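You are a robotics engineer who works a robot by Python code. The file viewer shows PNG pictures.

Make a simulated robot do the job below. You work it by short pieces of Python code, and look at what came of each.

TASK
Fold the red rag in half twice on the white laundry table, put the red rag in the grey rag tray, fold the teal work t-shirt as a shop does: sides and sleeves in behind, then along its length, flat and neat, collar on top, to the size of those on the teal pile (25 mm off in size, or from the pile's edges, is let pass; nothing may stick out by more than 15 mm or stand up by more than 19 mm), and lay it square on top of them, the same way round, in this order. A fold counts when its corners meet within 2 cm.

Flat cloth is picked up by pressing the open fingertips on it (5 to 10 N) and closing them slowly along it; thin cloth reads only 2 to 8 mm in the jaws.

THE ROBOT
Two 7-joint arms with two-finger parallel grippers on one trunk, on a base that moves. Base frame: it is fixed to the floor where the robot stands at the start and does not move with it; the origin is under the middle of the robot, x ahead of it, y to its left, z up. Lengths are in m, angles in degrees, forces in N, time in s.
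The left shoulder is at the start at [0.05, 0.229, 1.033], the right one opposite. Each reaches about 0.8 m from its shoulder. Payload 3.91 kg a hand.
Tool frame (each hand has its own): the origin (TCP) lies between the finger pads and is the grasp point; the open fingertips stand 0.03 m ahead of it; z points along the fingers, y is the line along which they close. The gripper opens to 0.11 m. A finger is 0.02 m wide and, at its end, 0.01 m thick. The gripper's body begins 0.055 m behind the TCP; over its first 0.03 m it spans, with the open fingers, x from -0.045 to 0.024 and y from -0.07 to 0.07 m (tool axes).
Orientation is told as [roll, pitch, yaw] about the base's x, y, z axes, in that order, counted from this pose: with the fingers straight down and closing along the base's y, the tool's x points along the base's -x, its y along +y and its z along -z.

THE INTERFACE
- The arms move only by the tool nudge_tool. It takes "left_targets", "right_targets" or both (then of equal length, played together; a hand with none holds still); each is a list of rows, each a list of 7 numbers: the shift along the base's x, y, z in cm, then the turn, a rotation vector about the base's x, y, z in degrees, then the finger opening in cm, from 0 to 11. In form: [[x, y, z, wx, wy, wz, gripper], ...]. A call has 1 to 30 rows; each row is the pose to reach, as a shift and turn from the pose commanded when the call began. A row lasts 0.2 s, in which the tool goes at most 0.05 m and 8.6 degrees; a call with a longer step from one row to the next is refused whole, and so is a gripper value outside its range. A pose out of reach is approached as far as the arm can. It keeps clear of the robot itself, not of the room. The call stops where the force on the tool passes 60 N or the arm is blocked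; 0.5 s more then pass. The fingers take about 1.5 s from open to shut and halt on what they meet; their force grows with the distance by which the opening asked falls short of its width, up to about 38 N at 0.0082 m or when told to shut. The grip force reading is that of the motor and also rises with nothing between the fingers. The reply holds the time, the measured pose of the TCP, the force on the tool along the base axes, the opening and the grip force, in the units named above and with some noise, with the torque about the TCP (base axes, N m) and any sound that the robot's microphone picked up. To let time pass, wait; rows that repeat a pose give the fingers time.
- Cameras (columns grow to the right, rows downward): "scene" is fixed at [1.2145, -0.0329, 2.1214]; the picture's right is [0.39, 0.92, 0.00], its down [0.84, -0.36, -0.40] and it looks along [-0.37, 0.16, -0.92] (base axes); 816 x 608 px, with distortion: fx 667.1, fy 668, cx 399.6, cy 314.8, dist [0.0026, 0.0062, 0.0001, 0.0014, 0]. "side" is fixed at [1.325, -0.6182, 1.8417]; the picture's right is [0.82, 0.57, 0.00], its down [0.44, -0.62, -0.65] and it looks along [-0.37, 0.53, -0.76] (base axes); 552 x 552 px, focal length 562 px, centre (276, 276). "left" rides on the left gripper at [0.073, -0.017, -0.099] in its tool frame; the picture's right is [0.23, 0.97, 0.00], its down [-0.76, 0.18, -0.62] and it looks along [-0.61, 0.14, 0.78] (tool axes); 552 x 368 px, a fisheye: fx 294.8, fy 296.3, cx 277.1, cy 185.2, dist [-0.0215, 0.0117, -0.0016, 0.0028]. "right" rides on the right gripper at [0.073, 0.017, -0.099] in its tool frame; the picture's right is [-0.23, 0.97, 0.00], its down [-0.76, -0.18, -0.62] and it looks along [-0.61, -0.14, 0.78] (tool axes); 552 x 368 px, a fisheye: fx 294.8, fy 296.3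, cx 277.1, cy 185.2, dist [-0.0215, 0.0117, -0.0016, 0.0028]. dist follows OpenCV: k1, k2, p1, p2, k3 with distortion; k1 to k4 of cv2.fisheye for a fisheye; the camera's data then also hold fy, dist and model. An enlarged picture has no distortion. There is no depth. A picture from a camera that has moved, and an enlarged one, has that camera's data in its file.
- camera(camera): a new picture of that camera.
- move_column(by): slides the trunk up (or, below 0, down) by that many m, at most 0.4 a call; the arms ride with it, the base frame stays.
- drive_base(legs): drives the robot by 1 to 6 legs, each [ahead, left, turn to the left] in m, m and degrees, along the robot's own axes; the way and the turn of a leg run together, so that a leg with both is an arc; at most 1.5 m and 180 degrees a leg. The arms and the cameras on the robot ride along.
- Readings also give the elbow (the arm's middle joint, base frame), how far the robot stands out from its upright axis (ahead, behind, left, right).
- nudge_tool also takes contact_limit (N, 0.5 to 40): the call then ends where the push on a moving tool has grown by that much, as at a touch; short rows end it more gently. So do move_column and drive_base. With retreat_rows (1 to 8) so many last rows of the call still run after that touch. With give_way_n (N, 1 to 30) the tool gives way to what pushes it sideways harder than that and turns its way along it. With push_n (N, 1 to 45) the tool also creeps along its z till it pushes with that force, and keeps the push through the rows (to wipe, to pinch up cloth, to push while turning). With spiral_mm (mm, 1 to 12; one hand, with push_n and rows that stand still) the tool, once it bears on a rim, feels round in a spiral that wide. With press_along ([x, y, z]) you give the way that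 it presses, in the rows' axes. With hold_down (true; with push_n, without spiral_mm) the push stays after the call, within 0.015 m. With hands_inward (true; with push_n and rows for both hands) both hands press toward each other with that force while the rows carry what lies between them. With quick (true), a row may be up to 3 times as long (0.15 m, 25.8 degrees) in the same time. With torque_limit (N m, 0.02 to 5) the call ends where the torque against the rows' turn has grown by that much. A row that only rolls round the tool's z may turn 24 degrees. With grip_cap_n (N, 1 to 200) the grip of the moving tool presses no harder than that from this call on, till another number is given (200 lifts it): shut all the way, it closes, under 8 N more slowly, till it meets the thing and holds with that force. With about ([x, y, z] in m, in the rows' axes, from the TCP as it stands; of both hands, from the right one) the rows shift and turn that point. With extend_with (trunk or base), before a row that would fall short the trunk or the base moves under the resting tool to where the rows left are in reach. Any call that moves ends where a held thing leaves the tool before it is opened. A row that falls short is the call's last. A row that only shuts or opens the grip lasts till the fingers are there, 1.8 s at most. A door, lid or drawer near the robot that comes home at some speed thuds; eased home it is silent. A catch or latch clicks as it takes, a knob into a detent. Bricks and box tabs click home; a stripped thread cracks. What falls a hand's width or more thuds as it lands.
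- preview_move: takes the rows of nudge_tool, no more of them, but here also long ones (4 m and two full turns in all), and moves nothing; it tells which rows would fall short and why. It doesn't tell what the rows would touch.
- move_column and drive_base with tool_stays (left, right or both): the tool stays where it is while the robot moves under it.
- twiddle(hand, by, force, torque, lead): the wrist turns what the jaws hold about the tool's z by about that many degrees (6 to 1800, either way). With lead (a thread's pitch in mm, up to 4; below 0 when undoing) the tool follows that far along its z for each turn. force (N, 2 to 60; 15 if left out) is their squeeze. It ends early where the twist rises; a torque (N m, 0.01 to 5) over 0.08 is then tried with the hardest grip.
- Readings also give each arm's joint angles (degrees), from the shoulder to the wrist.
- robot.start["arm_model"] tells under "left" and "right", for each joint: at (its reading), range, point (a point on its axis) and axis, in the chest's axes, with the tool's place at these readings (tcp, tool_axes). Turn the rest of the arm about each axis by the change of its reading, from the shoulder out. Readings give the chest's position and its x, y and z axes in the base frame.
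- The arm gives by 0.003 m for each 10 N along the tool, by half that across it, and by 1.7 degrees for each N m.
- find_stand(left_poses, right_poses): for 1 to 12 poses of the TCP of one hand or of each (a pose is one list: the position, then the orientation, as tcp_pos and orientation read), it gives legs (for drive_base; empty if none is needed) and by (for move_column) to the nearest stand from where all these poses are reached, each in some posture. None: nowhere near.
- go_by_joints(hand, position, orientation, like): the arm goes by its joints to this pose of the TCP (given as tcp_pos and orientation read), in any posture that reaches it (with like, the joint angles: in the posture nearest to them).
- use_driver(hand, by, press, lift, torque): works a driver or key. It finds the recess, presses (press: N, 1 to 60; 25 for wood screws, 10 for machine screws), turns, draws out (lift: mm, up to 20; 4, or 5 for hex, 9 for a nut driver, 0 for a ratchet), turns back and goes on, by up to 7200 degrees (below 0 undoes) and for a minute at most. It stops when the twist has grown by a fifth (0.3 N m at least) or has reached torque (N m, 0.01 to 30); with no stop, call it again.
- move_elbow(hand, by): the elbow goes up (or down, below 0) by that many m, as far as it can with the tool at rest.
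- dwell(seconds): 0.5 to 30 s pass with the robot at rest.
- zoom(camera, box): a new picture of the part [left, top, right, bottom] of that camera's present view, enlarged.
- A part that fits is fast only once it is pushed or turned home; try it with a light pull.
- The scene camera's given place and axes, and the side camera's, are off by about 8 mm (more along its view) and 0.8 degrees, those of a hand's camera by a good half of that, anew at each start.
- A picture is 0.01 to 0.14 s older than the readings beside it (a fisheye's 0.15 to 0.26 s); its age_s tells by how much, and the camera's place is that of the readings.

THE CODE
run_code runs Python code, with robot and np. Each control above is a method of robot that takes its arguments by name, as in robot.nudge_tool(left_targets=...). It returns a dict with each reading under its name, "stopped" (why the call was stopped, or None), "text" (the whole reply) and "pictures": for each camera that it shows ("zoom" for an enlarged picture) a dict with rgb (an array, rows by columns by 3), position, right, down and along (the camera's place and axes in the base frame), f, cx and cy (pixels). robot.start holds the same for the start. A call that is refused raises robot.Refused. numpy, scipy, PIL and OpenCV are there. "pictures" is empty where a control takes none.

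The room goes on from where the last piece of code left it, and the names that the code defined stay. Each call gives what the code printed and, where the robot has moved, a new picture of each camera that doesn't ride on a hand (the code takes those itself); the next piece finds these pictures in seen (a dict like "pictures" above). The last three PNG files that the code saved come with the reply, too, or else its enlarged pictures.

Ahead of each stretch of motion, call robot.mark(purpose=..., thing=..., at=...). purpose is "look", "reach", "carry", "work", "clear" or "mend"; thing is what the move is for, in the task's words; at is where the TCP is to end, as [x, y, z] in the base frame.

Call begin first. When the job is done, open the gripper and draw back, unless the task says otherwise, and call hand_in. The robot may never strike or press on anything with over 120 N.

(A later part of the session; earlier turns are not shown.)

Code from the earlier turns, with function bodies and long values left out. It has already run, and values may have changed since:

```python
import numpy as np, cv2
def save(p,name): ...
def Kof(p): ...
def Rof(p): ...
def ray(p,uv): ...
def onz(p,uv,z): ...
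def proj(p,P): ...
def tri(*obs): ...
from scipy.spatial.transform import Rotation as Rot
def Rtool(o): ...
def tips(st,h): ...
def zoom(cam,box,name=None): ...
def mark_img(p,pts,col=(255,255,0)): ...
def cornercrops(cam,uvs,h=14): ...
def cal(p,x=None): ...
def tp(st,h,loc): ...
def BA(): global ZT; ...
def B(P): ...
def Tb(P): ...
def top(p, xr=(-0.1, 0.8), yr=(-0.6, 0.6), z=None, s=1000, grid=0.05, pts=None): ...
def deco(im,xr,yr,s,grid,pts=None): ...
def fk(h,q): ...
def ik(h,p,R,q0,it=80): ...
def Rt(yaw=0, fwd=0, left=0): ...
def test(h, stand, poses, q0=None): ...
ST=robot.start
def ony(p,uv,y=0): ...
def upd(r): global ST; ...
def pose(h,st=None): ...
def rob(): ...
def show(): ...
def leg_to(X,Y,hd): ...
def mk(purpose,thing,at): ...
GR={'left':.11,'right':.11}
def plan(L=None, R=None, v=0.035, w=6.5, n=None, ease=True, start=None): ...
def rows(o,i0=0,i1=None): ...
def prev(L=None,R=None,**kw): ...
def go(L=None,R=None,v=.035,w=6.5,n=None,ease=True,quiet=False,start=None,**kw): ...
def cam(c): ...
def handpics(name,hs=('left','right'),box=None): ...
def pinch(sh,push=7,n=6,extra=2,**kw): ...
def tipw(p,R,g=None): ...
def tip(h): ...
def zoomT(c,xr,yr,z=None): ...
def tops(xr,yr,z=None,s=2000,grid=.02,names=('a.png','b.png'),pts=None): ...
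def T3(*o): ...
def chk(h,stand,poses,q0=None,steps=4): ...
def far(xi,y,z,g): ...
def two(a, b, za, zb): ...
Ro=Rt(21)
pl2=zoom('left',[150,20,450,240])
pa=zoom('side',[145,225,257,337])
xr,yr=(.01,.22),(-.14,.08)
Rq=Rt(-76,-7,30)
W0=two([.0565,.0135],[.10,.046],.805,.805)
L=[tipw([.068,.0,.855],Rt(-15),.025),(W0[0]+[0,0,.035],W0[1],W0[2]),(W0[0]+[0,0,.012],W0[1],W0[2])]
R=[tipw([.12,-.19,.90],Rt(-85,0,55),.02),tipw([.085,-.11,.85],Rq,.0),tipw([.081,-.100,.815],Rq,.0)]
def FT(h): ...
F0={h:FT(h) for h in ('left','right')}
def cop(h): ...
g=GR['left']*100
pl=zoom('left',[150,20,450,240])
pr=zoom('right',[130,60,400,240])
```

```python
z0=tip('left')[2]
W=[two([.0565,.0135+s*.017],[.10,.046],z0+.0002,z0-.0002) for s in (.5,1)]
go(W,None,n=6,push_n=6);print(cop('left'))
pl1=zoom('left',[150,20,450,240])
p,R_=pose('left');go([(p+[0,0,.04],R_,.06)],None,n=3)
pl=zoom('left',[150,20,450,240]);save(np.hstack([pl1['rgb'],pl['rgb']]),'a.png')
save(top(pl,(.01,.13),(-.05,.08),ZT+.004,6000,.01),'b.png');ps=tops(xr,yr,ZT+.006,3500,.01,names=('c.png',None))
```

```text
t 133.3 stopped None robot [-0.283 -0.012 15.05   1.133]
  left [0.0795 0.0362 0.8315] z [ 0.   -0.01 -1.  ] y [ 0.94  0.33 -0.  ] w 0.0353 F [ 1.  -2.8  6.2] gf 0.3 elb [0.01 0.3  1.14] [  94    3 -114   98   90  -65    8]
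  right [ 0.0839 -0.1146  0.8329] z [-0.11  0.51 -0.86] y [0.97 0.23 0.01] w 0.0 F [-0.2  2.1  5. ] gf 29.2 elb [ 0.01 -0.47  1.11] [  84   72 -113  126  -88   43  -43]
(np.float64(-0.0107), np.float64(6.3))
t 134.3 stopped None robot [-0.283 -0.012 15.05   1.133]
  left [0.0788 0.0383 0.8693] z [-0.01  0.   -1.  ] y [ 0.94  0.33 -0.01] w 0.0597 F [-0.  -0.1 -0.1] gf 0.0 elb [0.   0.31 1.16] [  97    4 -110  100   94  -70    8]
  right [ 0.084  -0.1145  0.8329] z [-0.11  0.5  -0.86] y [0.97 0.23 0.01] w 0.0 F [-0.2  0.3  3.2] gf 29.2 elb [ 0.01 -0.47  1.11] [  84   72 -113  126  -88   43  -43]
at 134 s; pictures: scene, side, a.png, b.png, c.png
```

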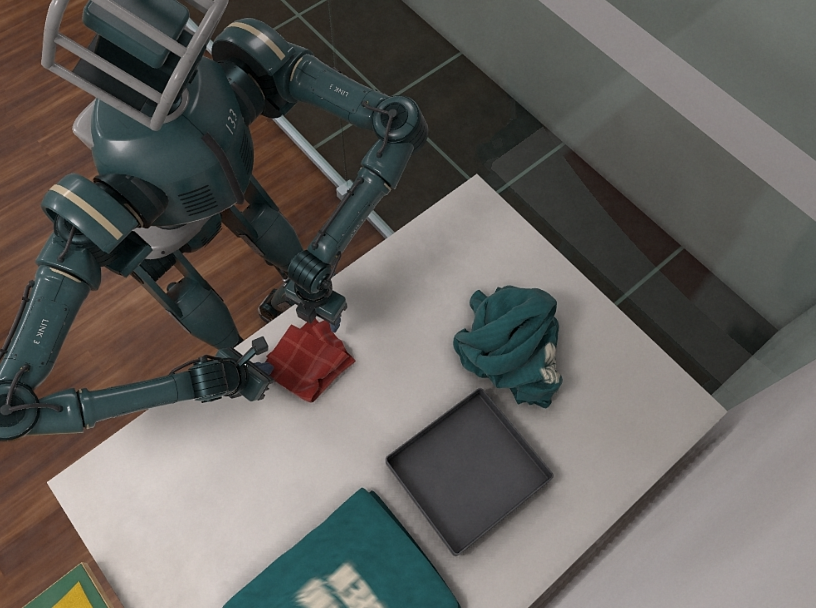

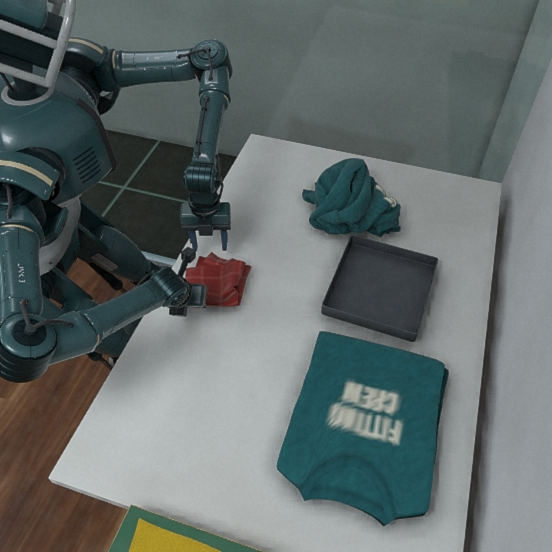

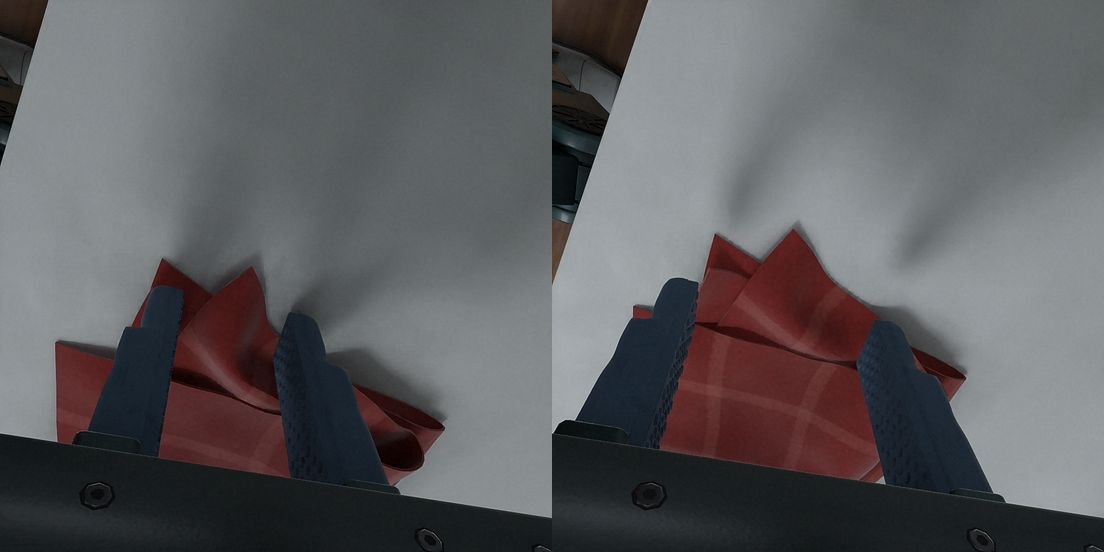

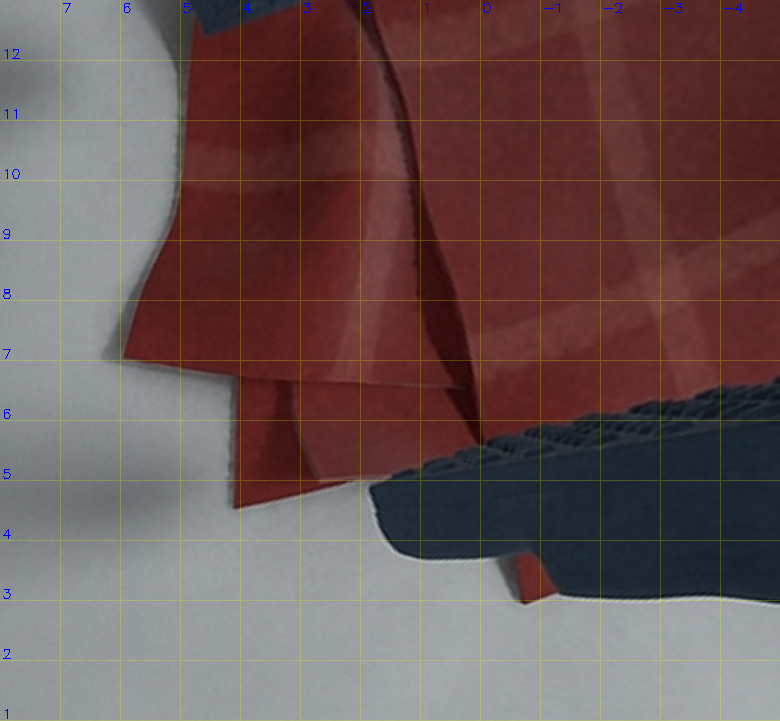

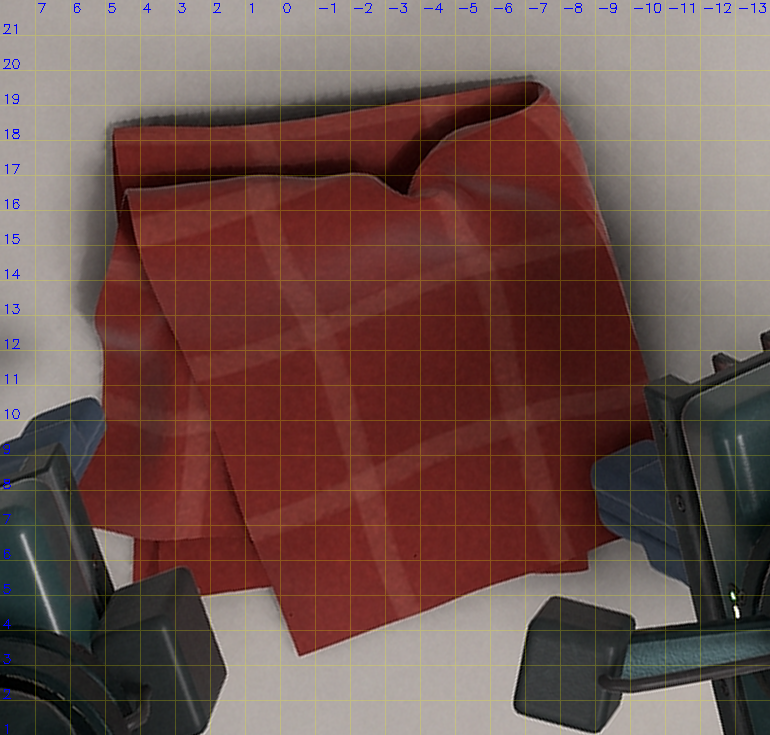

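```python
mk('mend','red rag',[.04,-.029,.83])
W0=two([.0415,-.047],[.039,-.0115],.805,.805)
L=[tipw([.06,.01,.85],Rt(-35),.04),(W0[0]+[0,0,.03],W0[1],W0[2]),(W0[0]+[0,0,.008],W0[1],W0[2])]
R=[tipw([.085,-.12,.835],Rq,.01),tipw([.12,-.2,.89],Rt(-85,0,55),.04),tipw([.15,-.24,.95],Rt(-90,0,80),.05)]
go(L,R)
F0['left']=FT('left');g=GR['left']*100
r=upd(robot.nudge_tool(left_targets=[[0,0,-.9,0,0,0,g]]*4,push_n=8));show();print(cop('left'))
pl=zoom('left',[150,20,450,240]);save(pl,'a.png');save(top(pl,(.01,.10),(-.09,.05),ZT+.002,6000,.01),'b.png')
```

```text
t 138.6 stopped None robot [-0.283 -0.012 15.05   1.133]
  left [ 0.0406 -0.0295  0.8429] z [ 0.  0. -1.] y [-0.07  1.    0.  ] w 0.0274 F [-0.2  0.1  0. ] gf 0.1 elb [0.02 0.24 1.16] [  96   -8 -114   98   93  -65   93]
  right [ 0.1502 -0.2701  0.9537] z [ 0.    0.99 -0.17] y [ 1.   -0.    0.01] w 0.0512 F [-0.4  0.2 -0.5] gf 0.1 elb [-0.11 -0.52  1.13] [  88   96 -116   98   -5   69 -116]
t 139.8 stopped None robot [-0.283 -0.012 15.05   1.134]
  left [ 0.0407 -0.0301  0.8309] z [ 0.01  0.   -1.  ] y [-0.07  1.    0.  ] w 0.0244 F [-0.7  0.8  7.9] gf 1.0 elb [0.02 0.24 1.15] [  95   -9 -115   97   92  -64   94]
  right [ 0.1498 -0.2701  0.9536] z [ 0.    0.98 -0.17] y [ 1.   -0.    0.01] w 0.0512 F [-0.2  0.3 -0.3] gf 0.0 elb [-0.11 -0.52  1.13] [  88   96 -116   98   -5   69 -116]
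(np.float64(0.0038), np.float64(7.9))
at 140 s; pictures: scene, side, a.png, b.png
```

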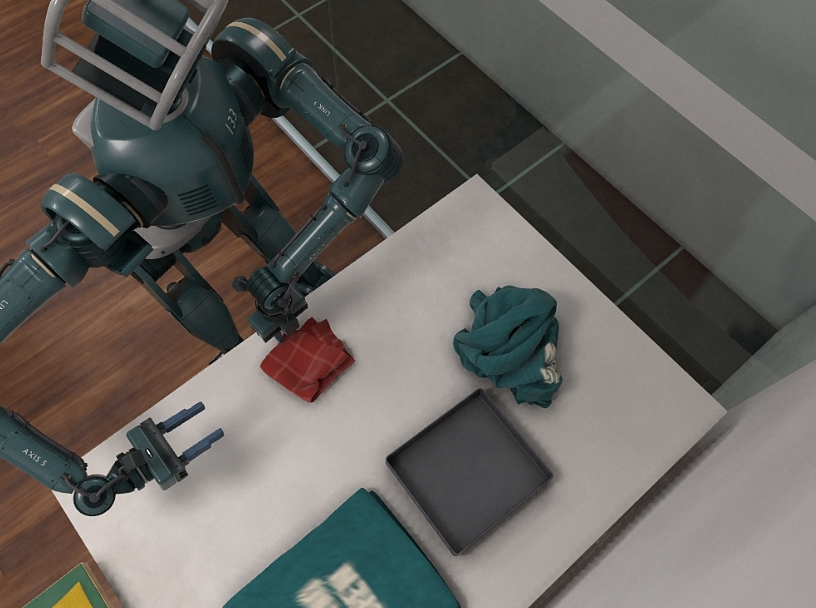

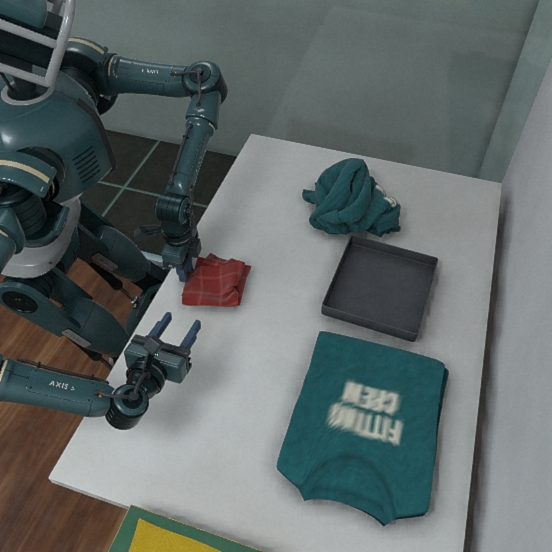

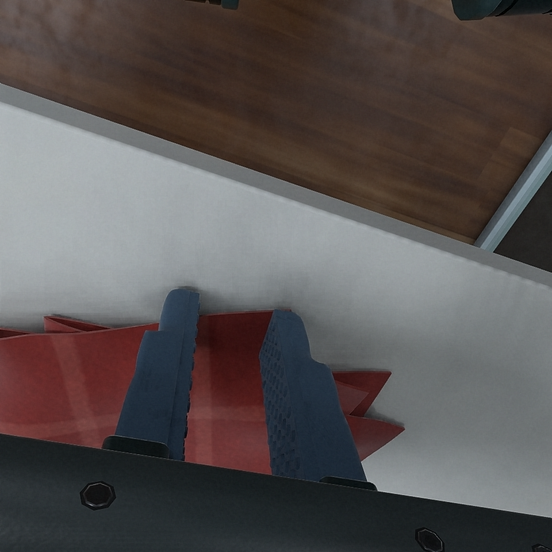

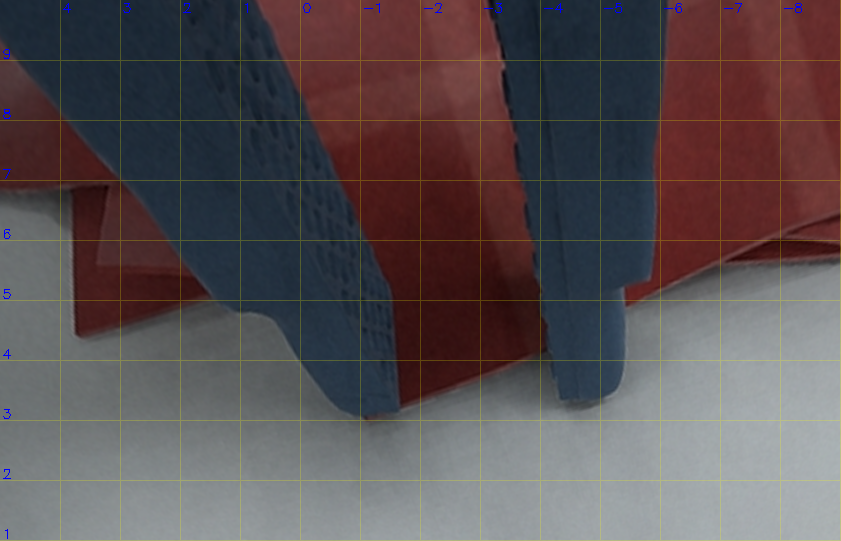

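```python
GR['left']=.0244
pinch({'left':[0,0,0]},n=5,push=8)
pl=zoom('left',[150,20,450,240])
if ST['left_width']>.0008:
    go([tipw([.06,-.025,.87],Rt(0))],None,n=4)
pl2=zoom('left',[150,20,450,240]);pa=zoom('side',[145,225,257,337]);save(np.hstack([pl['rgb'],pl2['rgb'],pa['rgb']]),'a.png')
```

```text
t 142.2 stopped None robot [-0.283 -0.012 15.05   1.134]
  left [ 0.0404 -0.0298  0.8308] z [ 0.01  0.   -1.  ] y [-0.07  1.    0.  ] w 0.002 F [0.2 0.7 7.9] gf 38.6 elb [0.02 0.24 1.15] [  95   -9 -115   97   91  -64   94]
  right [ 0.1499 -0.27    0.9538] z [ 0.    0.98 -0.17] y [ 1.   -0.    0.01] w 0.0512 F [-0.4  0.4 -0.2] gf 0.2 elb [-0.11 -0.52  1.13] [  88   96 -116   98   -5   69 -116]
t 143.5 stopped None robot [-0.283 -0.012 15.05   1.133]
  left [ 0.0602 -0.0254  0.8964] z [-0.  0. -1.] y [-0.  1.  0.] w 0.0017 F [-0.2  0.1 -0.3] gf 38.1 elb [0.01 0.26 1.18] [ 100   -5 -107   97   98  -71   84]
  right [ 0.1503 -0.2702  0.9537] z [ 0.    0.99 -0.17] y [ 1.   -0.    0.01] w 0.0512 F [-0.2  0.5 -0.1] gf 0.0 elb [-0.11 -0.52  1.13] [  88   96 -116   99   -5   69 -116]
at 143 s; pictures: scene, side, a.png
```

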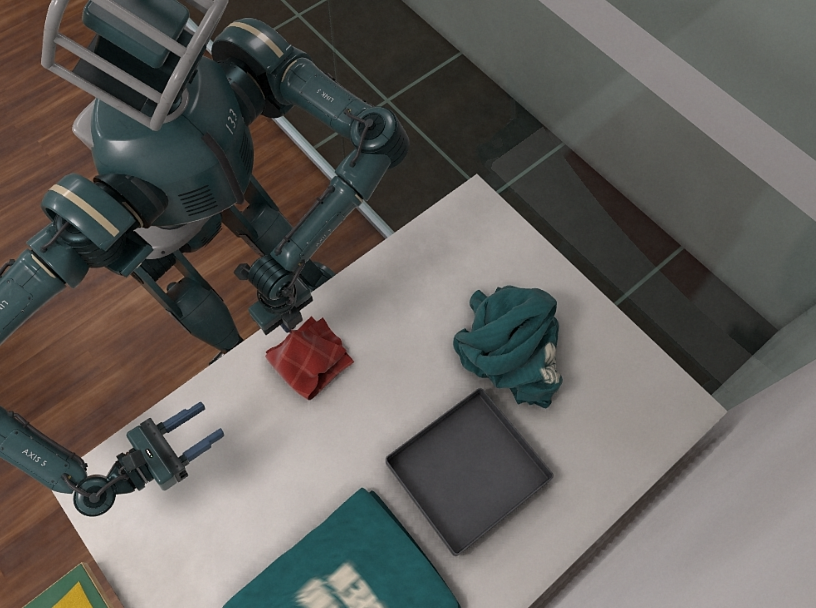

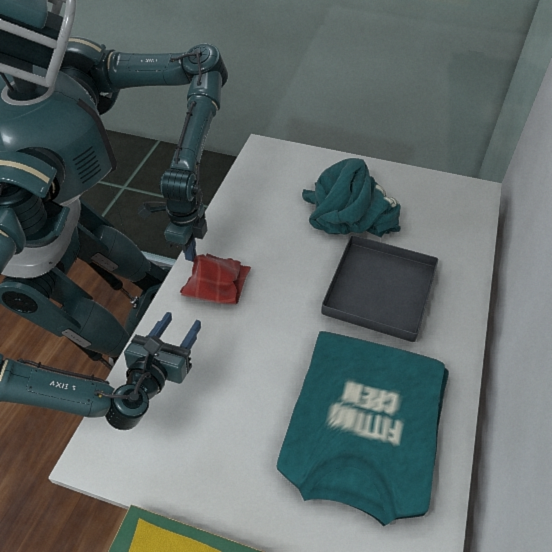

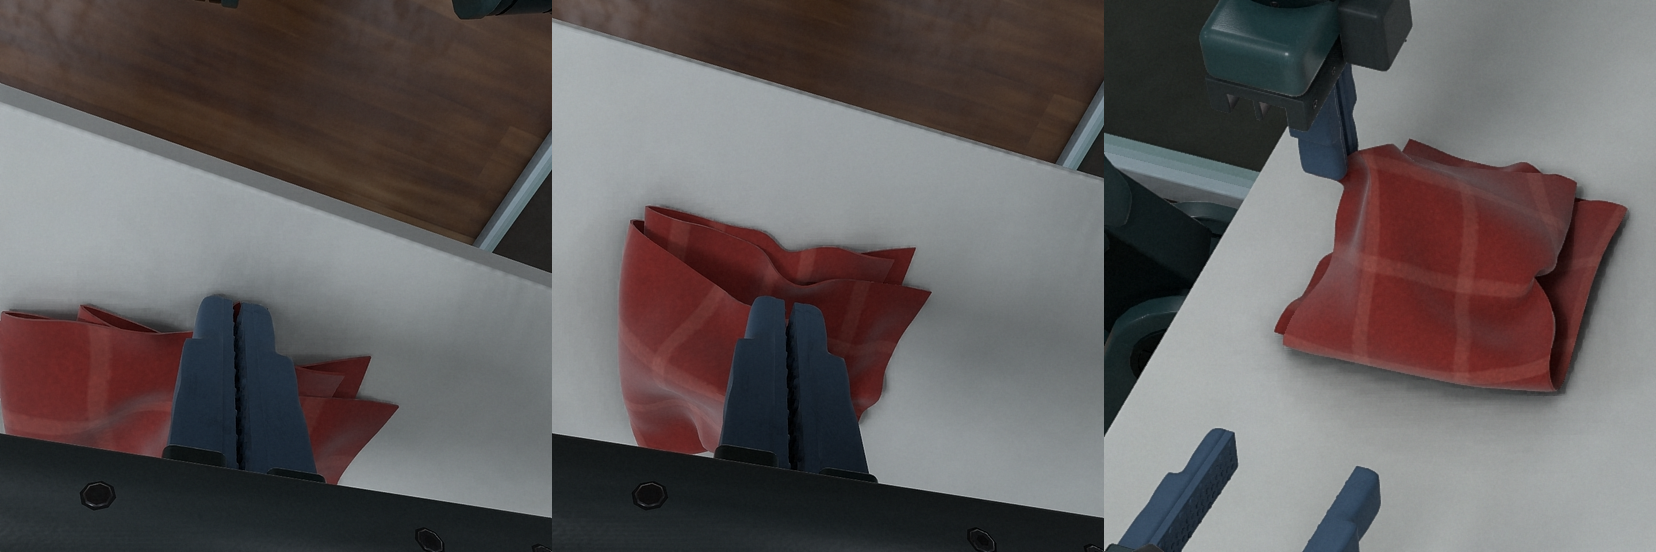

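```python
mk('mend','red rag',[.14,.03,1.23])
L=[tipw([.10,-.02,1.0],Rt(0)),tipw([.14,.03,1.2],Rt(0,10))]
prev(L,None);go(L,None,v=.04)
pa=zoom('side',[120,60,360,300]);pr=zoom('right',[100,0,450,300]);save(np.hstack([pa['rgb'],pr['rgb']]),'a.png');ps_=zoom('scene',[220,230,420,400],'b.png')
```

```text
12 rows; every row is in reach
t 146.1 stopped None robot [-0.283 -0.012 15.05   1.133]
  left [0.1342 0.0309 1.2304] z [ 0.18 -0.   -0.98] y [ 0.  1. -0.] w 0.0017 F [ 0.2  0.1 -0.3] gf 38.3 elb [-0.05  0.27  1.32] [ 127    1  -85   70  115 -101   59]
  right [ 0.1501 -0.2702  0.9537] z [ 0.    0.99 -0.17] y [ 1.   -0.    0.01] w 0.0512 F [-0.1  0.6 -0.4] gf 0.1 elb [-0.11 -0.52  1.13] [  88   96 -116   99   -5   69 -116]
at 147 s; pictures: scene, side, a.png, b.png
```

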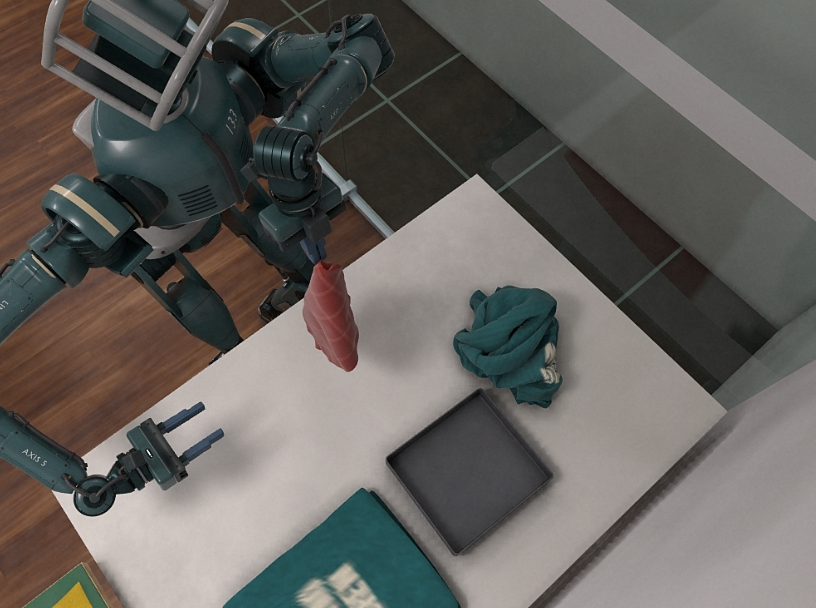

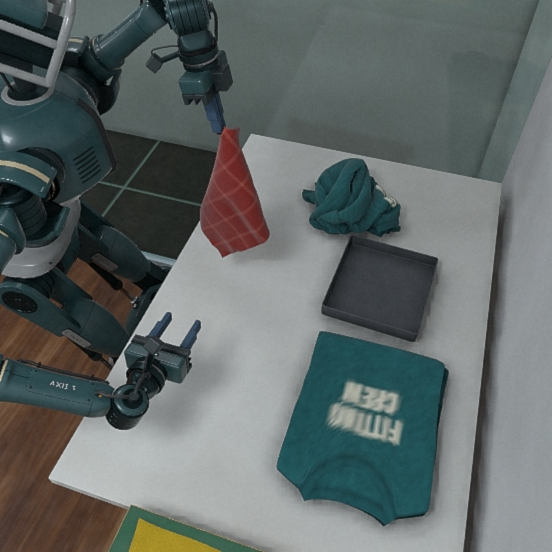

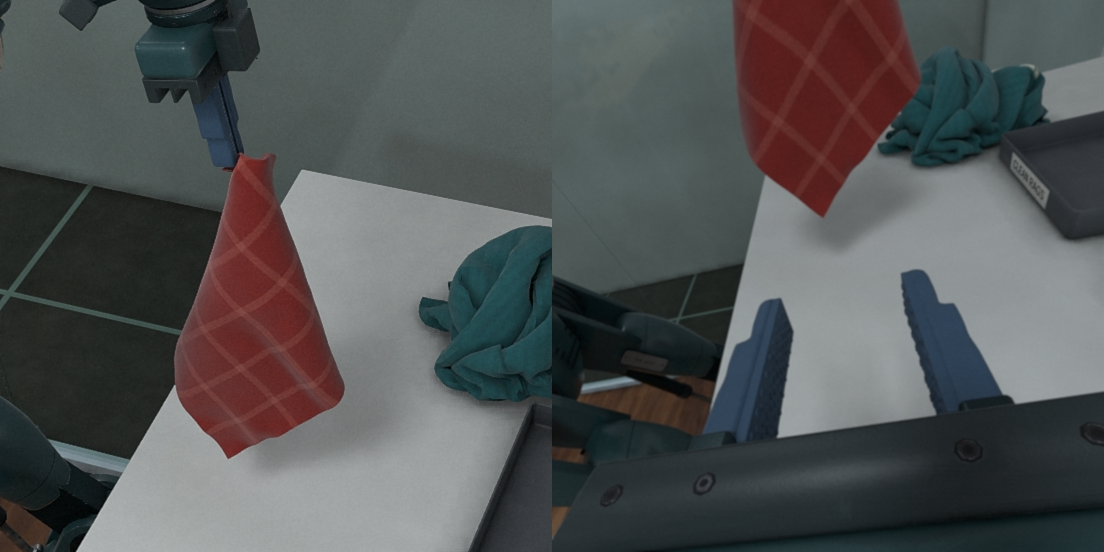

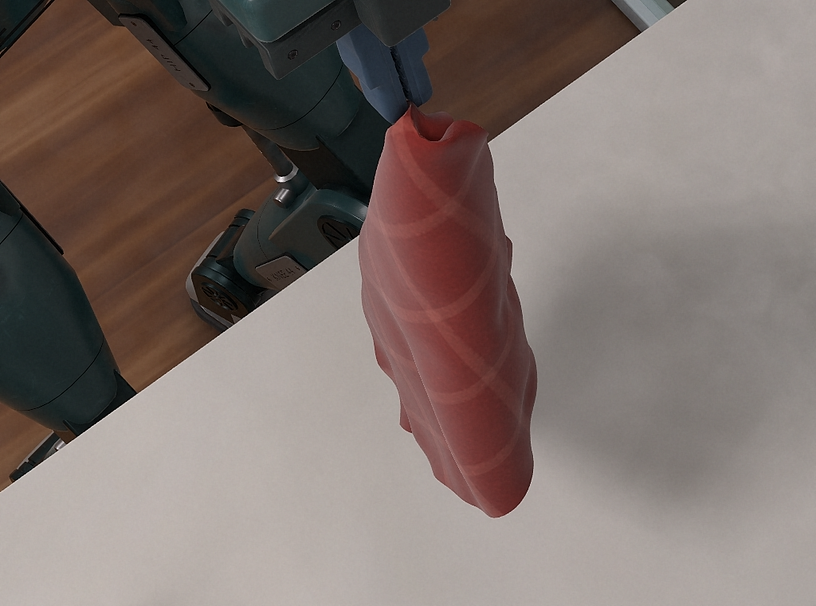

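```python
pl=zoom('left',[150,40,420,260]);save(pl,'a.png');pl2=cam('left');save(pl2,'b.png')
```

```text
at 151 s; pictures: a.png, b.png
```

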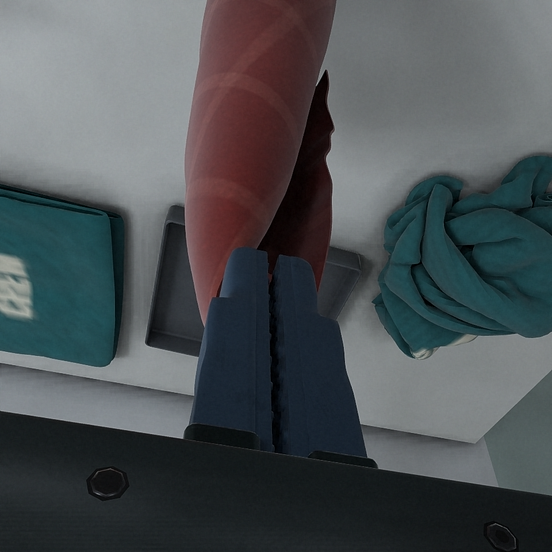

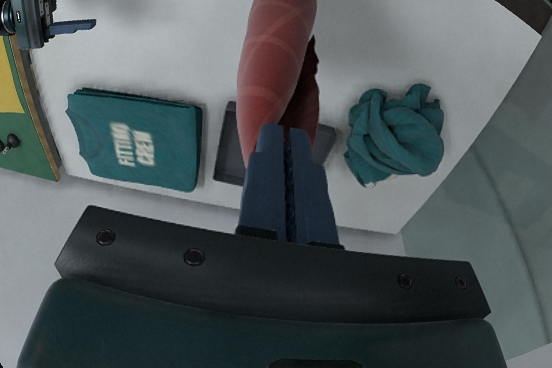

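```python
mk('mend','red rag',[.17,.03,1.23])
L=[tipw([.155,.03,1.2],Rt(-80,10)),tipw([.17,.03,1.2],Rt(-160,10))]
prev(L,None,w=8);go(L,None,w=8)
pa=zoom('side',[150,100,330,280]);pr=zoom('right',[100,0,450,300]);pl=zoom('left',[100,0,450,260]);save(np.hstack([pa['rgb'],pr['rgb'],pl['rgb']]),'a.png');ps_=zoom('scene',[250,250,420,400],'b.png')
```

```text
24 rows; every row is in reach
t 156.3 stopped None robot [-0.283 -0.012 15.05   1.134]
  left [0.1654 0.0303 1.2291] z [ 0.18 -0.   -0.98] y [ 0.34 -0.94  0.06] w 0.0017 F [ 0.1  0.1 -0.3] gf 38.2 elb [-0.03  0.26  1.3 ] [ 121   -3  -79   62  106 -106 -105]
  right [ 0.1502 -0.2701  0.9537] z [ 0.    0.99 -0.17] y [ 1.   -0.    0.01] w 0.0512 F [-0.2  0.5 -0.5] gf 0.0 elb [-0.11 -0.52  1.13] [  88   96 -116   98   -5   69 -116]
at 158 s; pictures: scene, side, a.png, b.png
```

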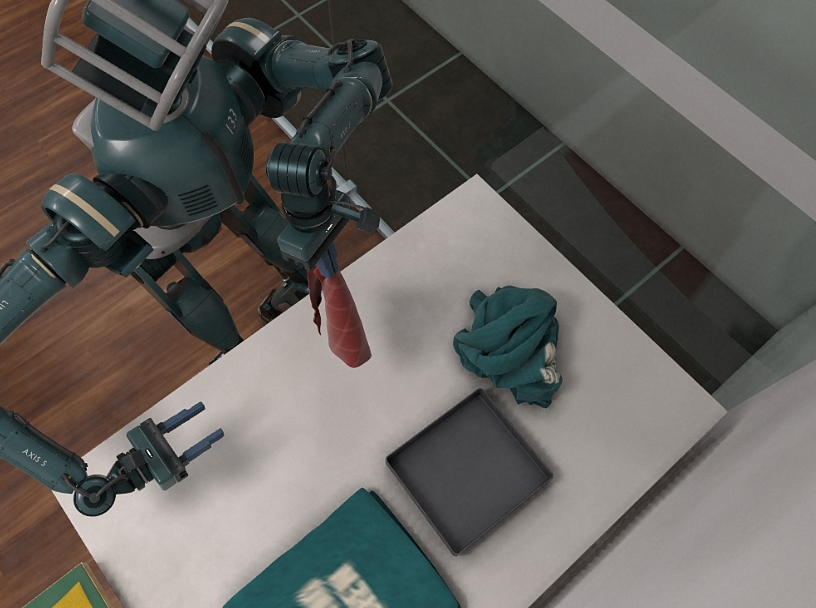

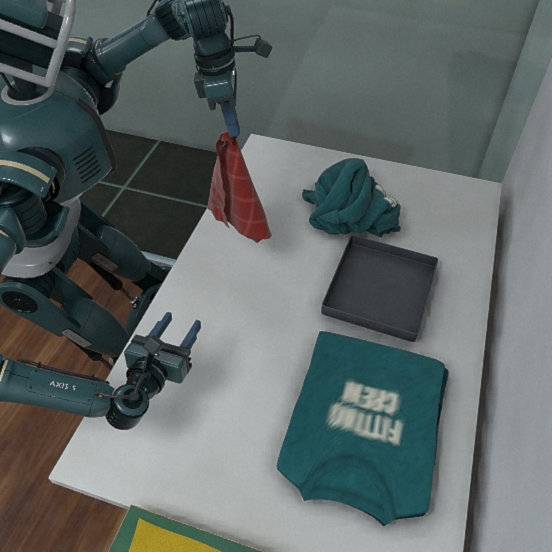

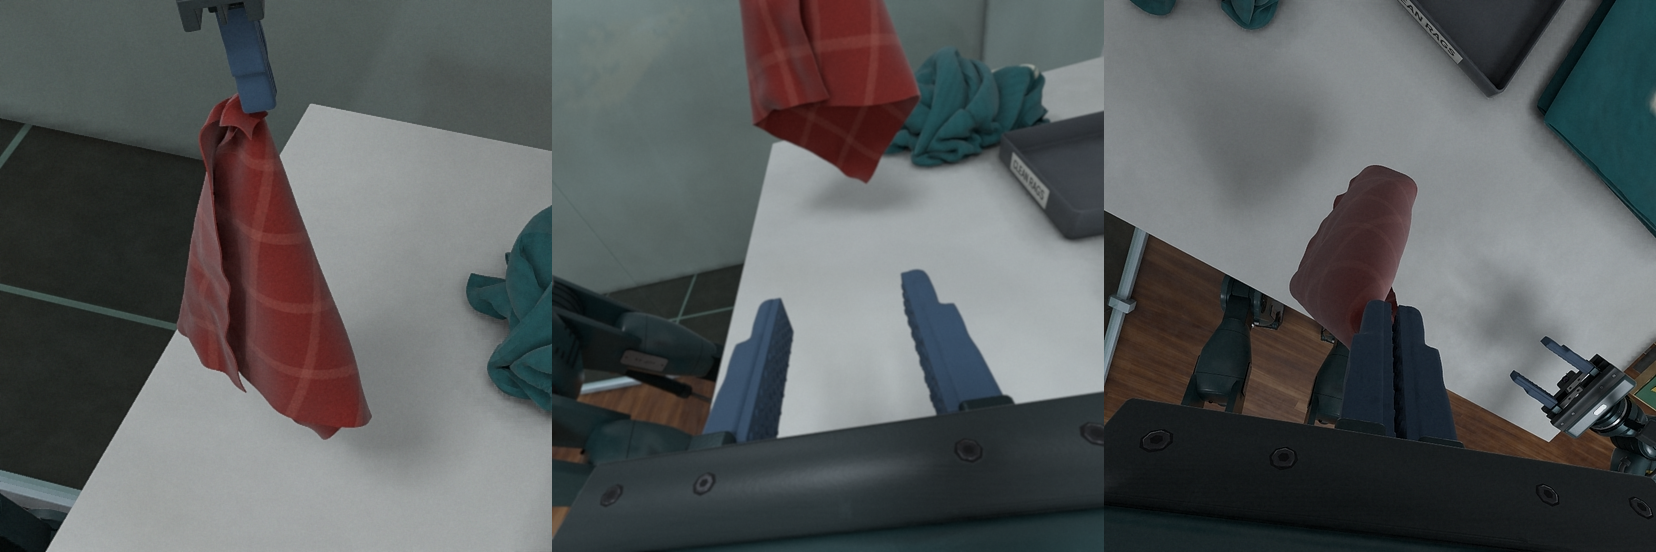

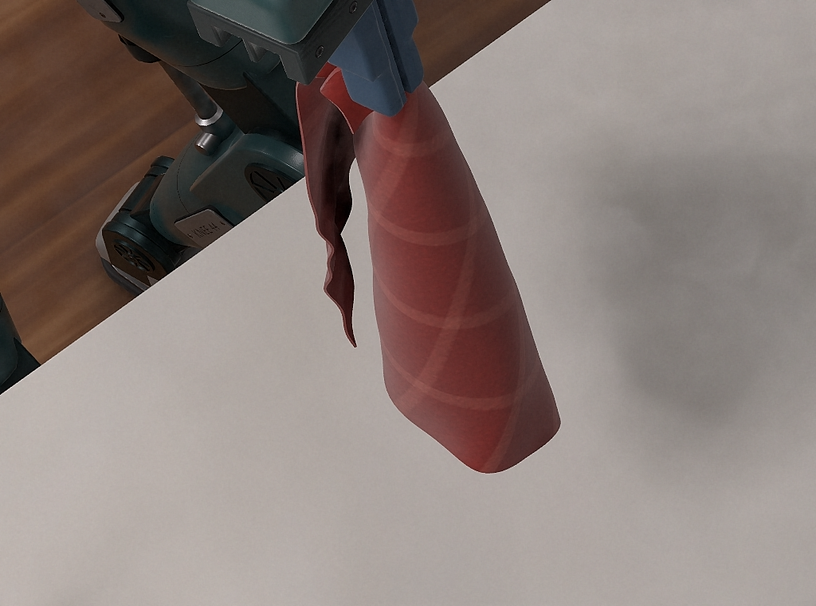

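```python
print(T3((pa,(245,392)),(pr,(277,98)),(ps_,(355,347))))
print('panel fold',T3((pa,(178,331)),(pr,(201,124))))
print('panel mid',T3((pa,(197,367)),(pr,(212,108))))
print('lowest',T3((pa,(329,438)),(pr,(314,182))), 'far roll',T3((pa,(371,417)),(pr,(367,97))))
def Rz(a): return Rot.from_euler('z',a,degrees=True).as_matrix()
for a in (45,60,75):
    print(a,chk('right',rob(),[tipw([.22,-.08,.95],Rz(a)@Rt(-90,0,85))[:2],tipw([.17,-.02,.95],Rz(a)@Rt(-90,0,85))[:2]])[:3])
```

```text
(array([ 0.1587, -0.0029,  0.976 ]), array([0.0017, 0.0008, 0.0011]))
panel fold (array([0.0773, 0.0567, 0.9586]), array([0.0024, 0.0024]))
panel mid (array([0.1074, 0.0101, 0.9767]), array([0.008, 0.008]))
lowest (array([0.1867, 0.0755, 0.8622]), array([0.0032, 0.0032])) far roll (array([0.2416, 0.0221, 0.9528]), array([0.0004, 0.0004]))
45 (np.float64(0.00019487077061434286), np.float64(7.188859546792003), array([  84.7243,   40.5891, -114.0883,   67.7178,    0.9815,   90.9926, -117.1484]))
60 (np.float64(0.030372148721452333), np.float64(3.0), array([  87.4918,   26.1982, -125.8209,   51.0528,    5.7107,  109.4731, -123.6392]))
75 (np.float64(0.06491606845608101), np.float64(3.0), array([  88.9901,   22.0143, -126.2381,   50.4538,    0.0064,  112.    , -126.3217]))
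at 158 s; pictures: none, as the robot has not moved
```

```python
mk('mend','red rag',[.18,-.08,.99])
Rh=Rz(25)@Rt(-90,0,90)
L=[tipw([.17,.03,1.2],Rt(-180,10)),tipw([.17,.03,1.2],Rt(-200,10))]
R=[tipw([.17,-.14,.975],Rz(12)@Rt(-90,0,86),.035),tipw([.17,-.055,.985],Rh,.026)]
prev(L,R);go(L,R)
robot.dwell(seconds=.6)
pa=zoom('side',[170,130,300,260]);pr=zoom('right',[130,0,420,240]);save(np.hstack([pa['rgb'],pr['rgb']]),'a.png');ps_=zoom('scene',[250,270,386,372],'b.png')
```

```text
8 rows; every row is in reach
t 159.7 stopped None robot [-0.283 -0.012 15.05   1.132]
  left [0.1646 0.0292 1.2287] z [ 0.17  0.01 -0.99] y [-0.34 -0.94 -0.07] w 0.0017 F [ 0.2  0.1 -0.3] gf 38.4 elb [-0.03  0.25  1.3 ] [ 122   -4  -80   60  107 -106 -145]
  right [ 0.1819 -0.082   0.9852] z [-0.43  0.9  -0.  ] y [0.9  0.43 0.  ] w 0.0271 F [-0.4  0.4 -0.1] gf 0.0 elb [ 0.06 -0.43  1.12] [  89   60 -115   89    8   73 -118]
at 160 s; pictures: scene, side, a.png, b.png
```

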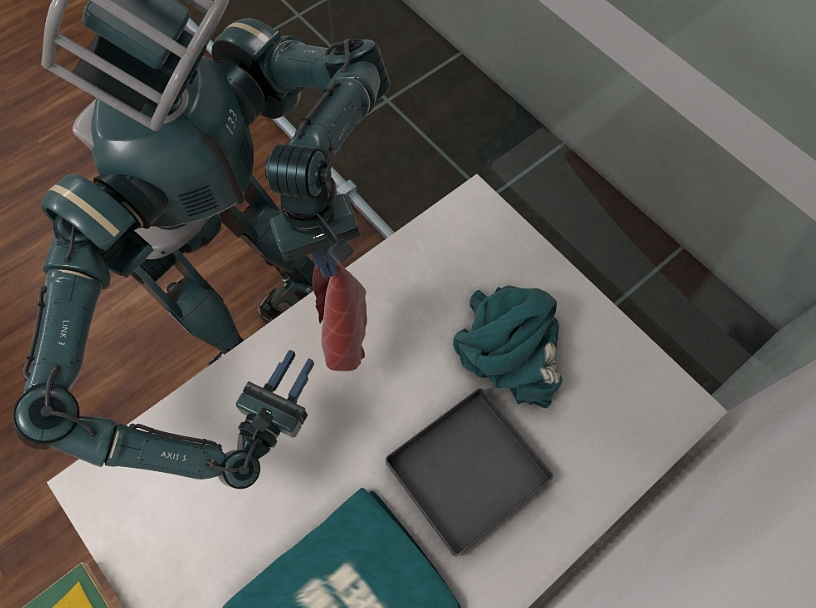

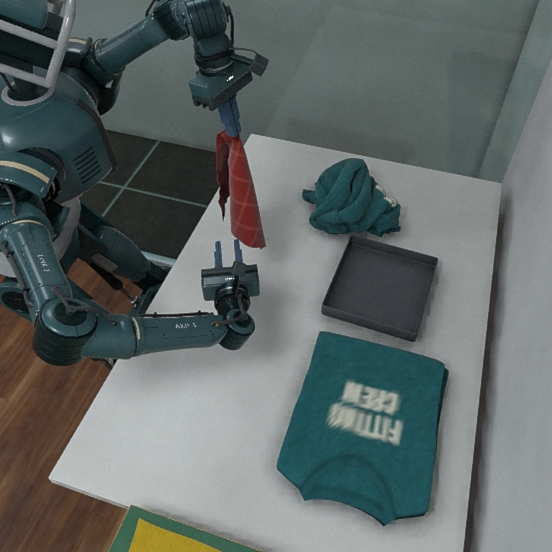

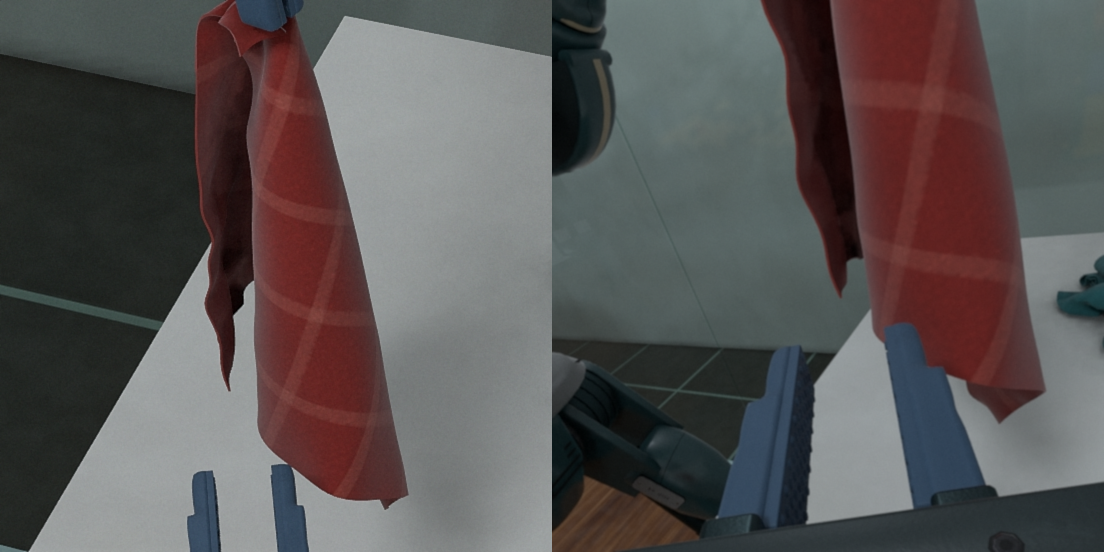

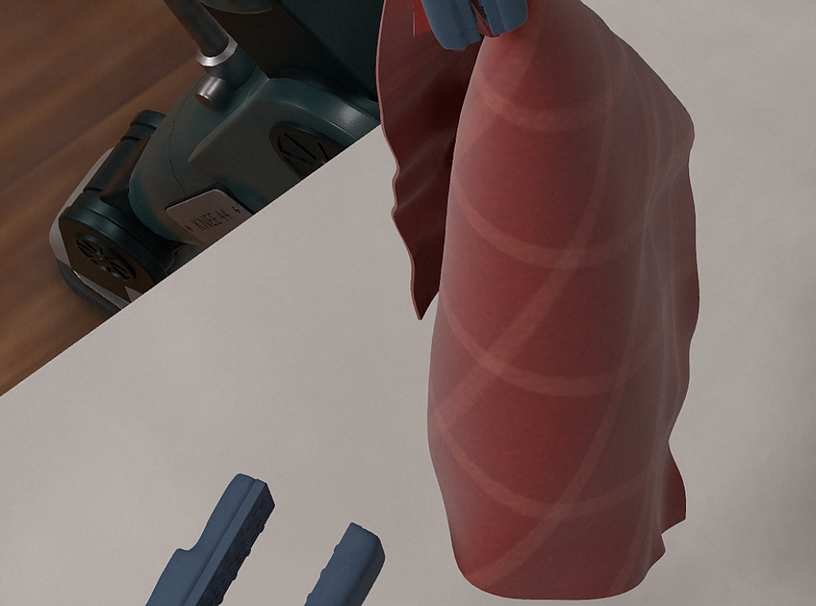

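```python
C,e=T3((pa,(229,391)),(pr,(289,297)),(ps_,(419,320)));print(C,e,T3((pa,(206,303)),(pr,(247,185)),(ps_,(393,213))))
d=Rh[:,2]
tgt=C+d*.02+np.array([-.002,0,.011])
go(None,[tipw(tgt-d*.04,Rh,.026),tipw(tgt,Rh,.026)],v=.025)
pr0=zoom('right',[130,0,420,240])
r=upd(robot.nudge_tool(right_targets=[[0,0,0,0,0,0,0]]*2));GR['right']=0;show()
pa=zoom('side',[170,130,300,260]);pr=zoom('right',[130,0,420,240]);save(np.hstack([pr0['rgb'],pr['rgb'],pa['rgb']]),'a.png')
```

```text
[0.1387 0.0085 0.9773] [0.0009 0.0007 0.0005] (array([0.1275, 0.0141, 1.0293]), array([0.0008, 0.0004, 0.0005]))
t 162.3 stopped None robot [-0.283 -0.012 15.05   1.132]
  left [0.1646 0.0293 1.2288] z [ 0.17  0.01 -0.99] y [-0.33 -0.94 -0.07] w 0.0017 F [ 0.1 -0.  -0.3] gf 38.2 elb [-0.03  0.25  1.3 ] [ 122   -4  -80   60  107 -106 -145]
  right [ 0.1418 -0.0006  0.9887] z [-0.42  0.91  0.  ] y [ 0.91  0.42 -0.01] w 0.0261 F [-0.5  0.1 -0.2] gf 0.1 elb [ 0.08 -0.4   1.12] [  88   54 -114  100   12   57 -120]
t 164.0 stopped None robot [-0.283 -0.012 15.05   1.132]
  left [0.1647 0.0294 1.2288] z [ 0.17  0.01 -0.99] y [-0.33 -0.94 -0.07] w 0.0017 F [-0.1  0.  -0.3] gf 37.5 elb [-0.03  0.25  1.3 ] [ 122   -4  -80   60  107 -106 -145]
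  right [ 0.1419 -0.0006  0.9885] z [-0.42  0.91  0.  ] y [ 0.91  0.42 -0.01] w 0.0017 F [-0.6  0.2 -0.3] gf 37.9 elb [ 0.08 -0.4   1.12] [  88   54 -114  100   12   57 -120]
at 165 s; pictures: scene, side, a.png
```

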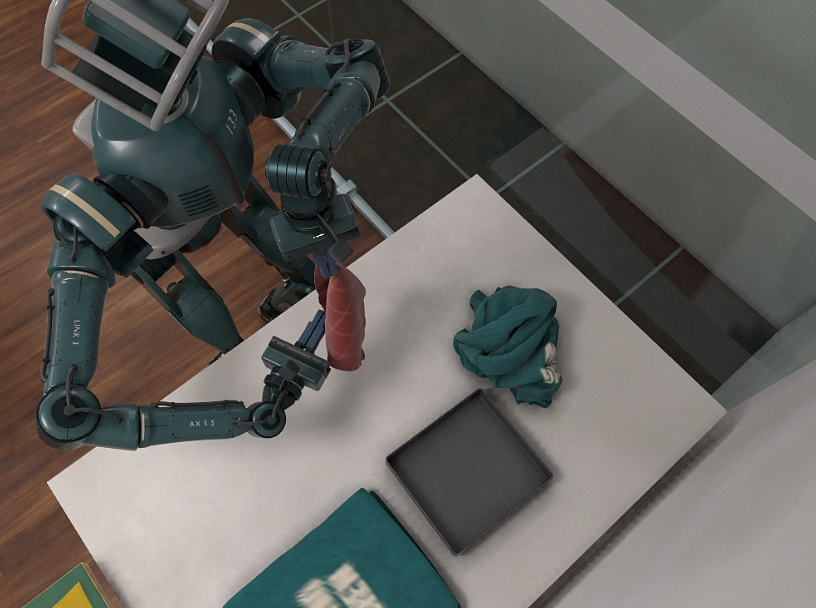

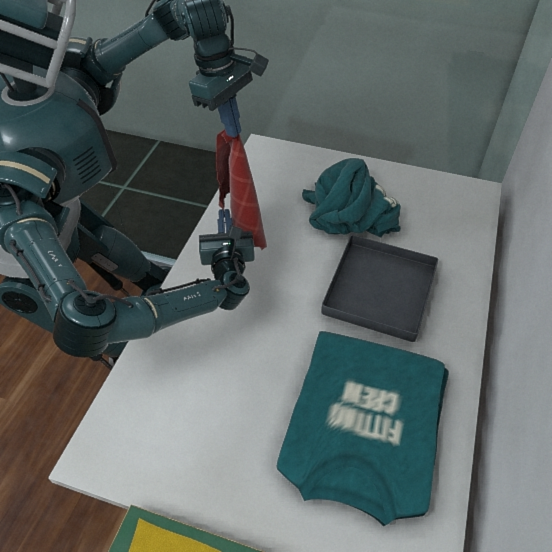

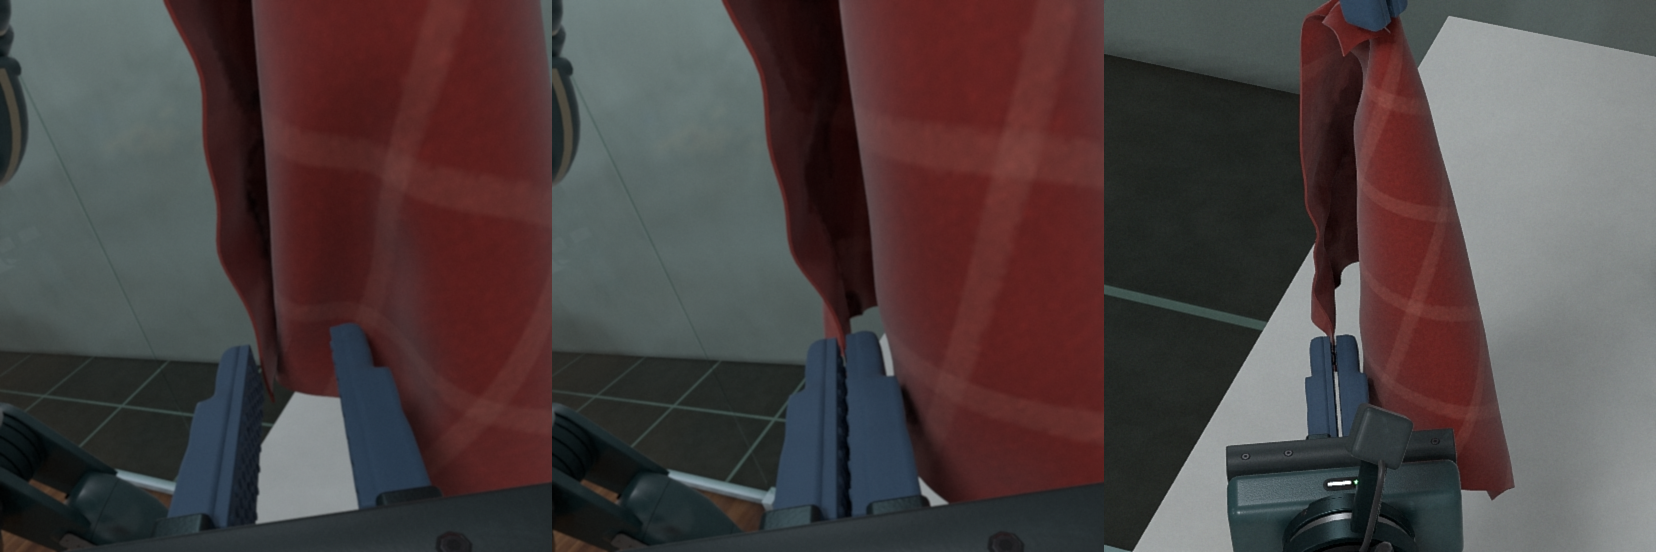

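```python
mk('mend','red rag',[.2,-.04,1.15])
L=[tipw([.18,.05,1.175],Rt(-165,6)),tipw([.19,.075,1.14],Rt(-125,3)),tipw([.2,.09,1.115],Rt(-90,0))]
R=[tipw([.15,-.06,1.01],Rz(15)@Rt(-90,0,65)),tipw([.18,-.135,1.06],Rz(6)@Rt(-90,0,35)),tipw([.2,-.16,1.115],Rt(-90,0,8))]
prev(L,R,w=7.5);go(L,R,w=7.5)
pa=zoom('side',[150,120,340,330]);ps_=zoom('scene',[200,270,420,450],'b.png');save(np.hstack([pa['rgb'][:368],cam('left')['rgb'],cam('right')['rgb']]),'c.png');save(pa,'a.png')
```

```text
18 rows; every row is in reach
t 169.0 stopped None robot [-0.283 -0.012 15.05   1.133]
  left [0.1997 0.0904 1.1456] z [ 0. -0. -1.] y [ 1. -0.  0.] w 0.0017 F [ 0.   0.  -0.2] gf 38.0 elb [-0.02  0.28  1.28] [ 118    2  -96   60  116 -100  -46]
  right [ 0.1997 -0.1638  1.1445] z [-0.    0.14 -0.99] y [ 1. -0. -0.] w 0.0017 F [-0.1  0.  -0.1] gf 38.1 elb [ 0.01 -0.42  1.28] [ 142   54 -122   99  -55   92  -36]
at 170 s; pictures: scene, side, b.png, c.png, a.png
```

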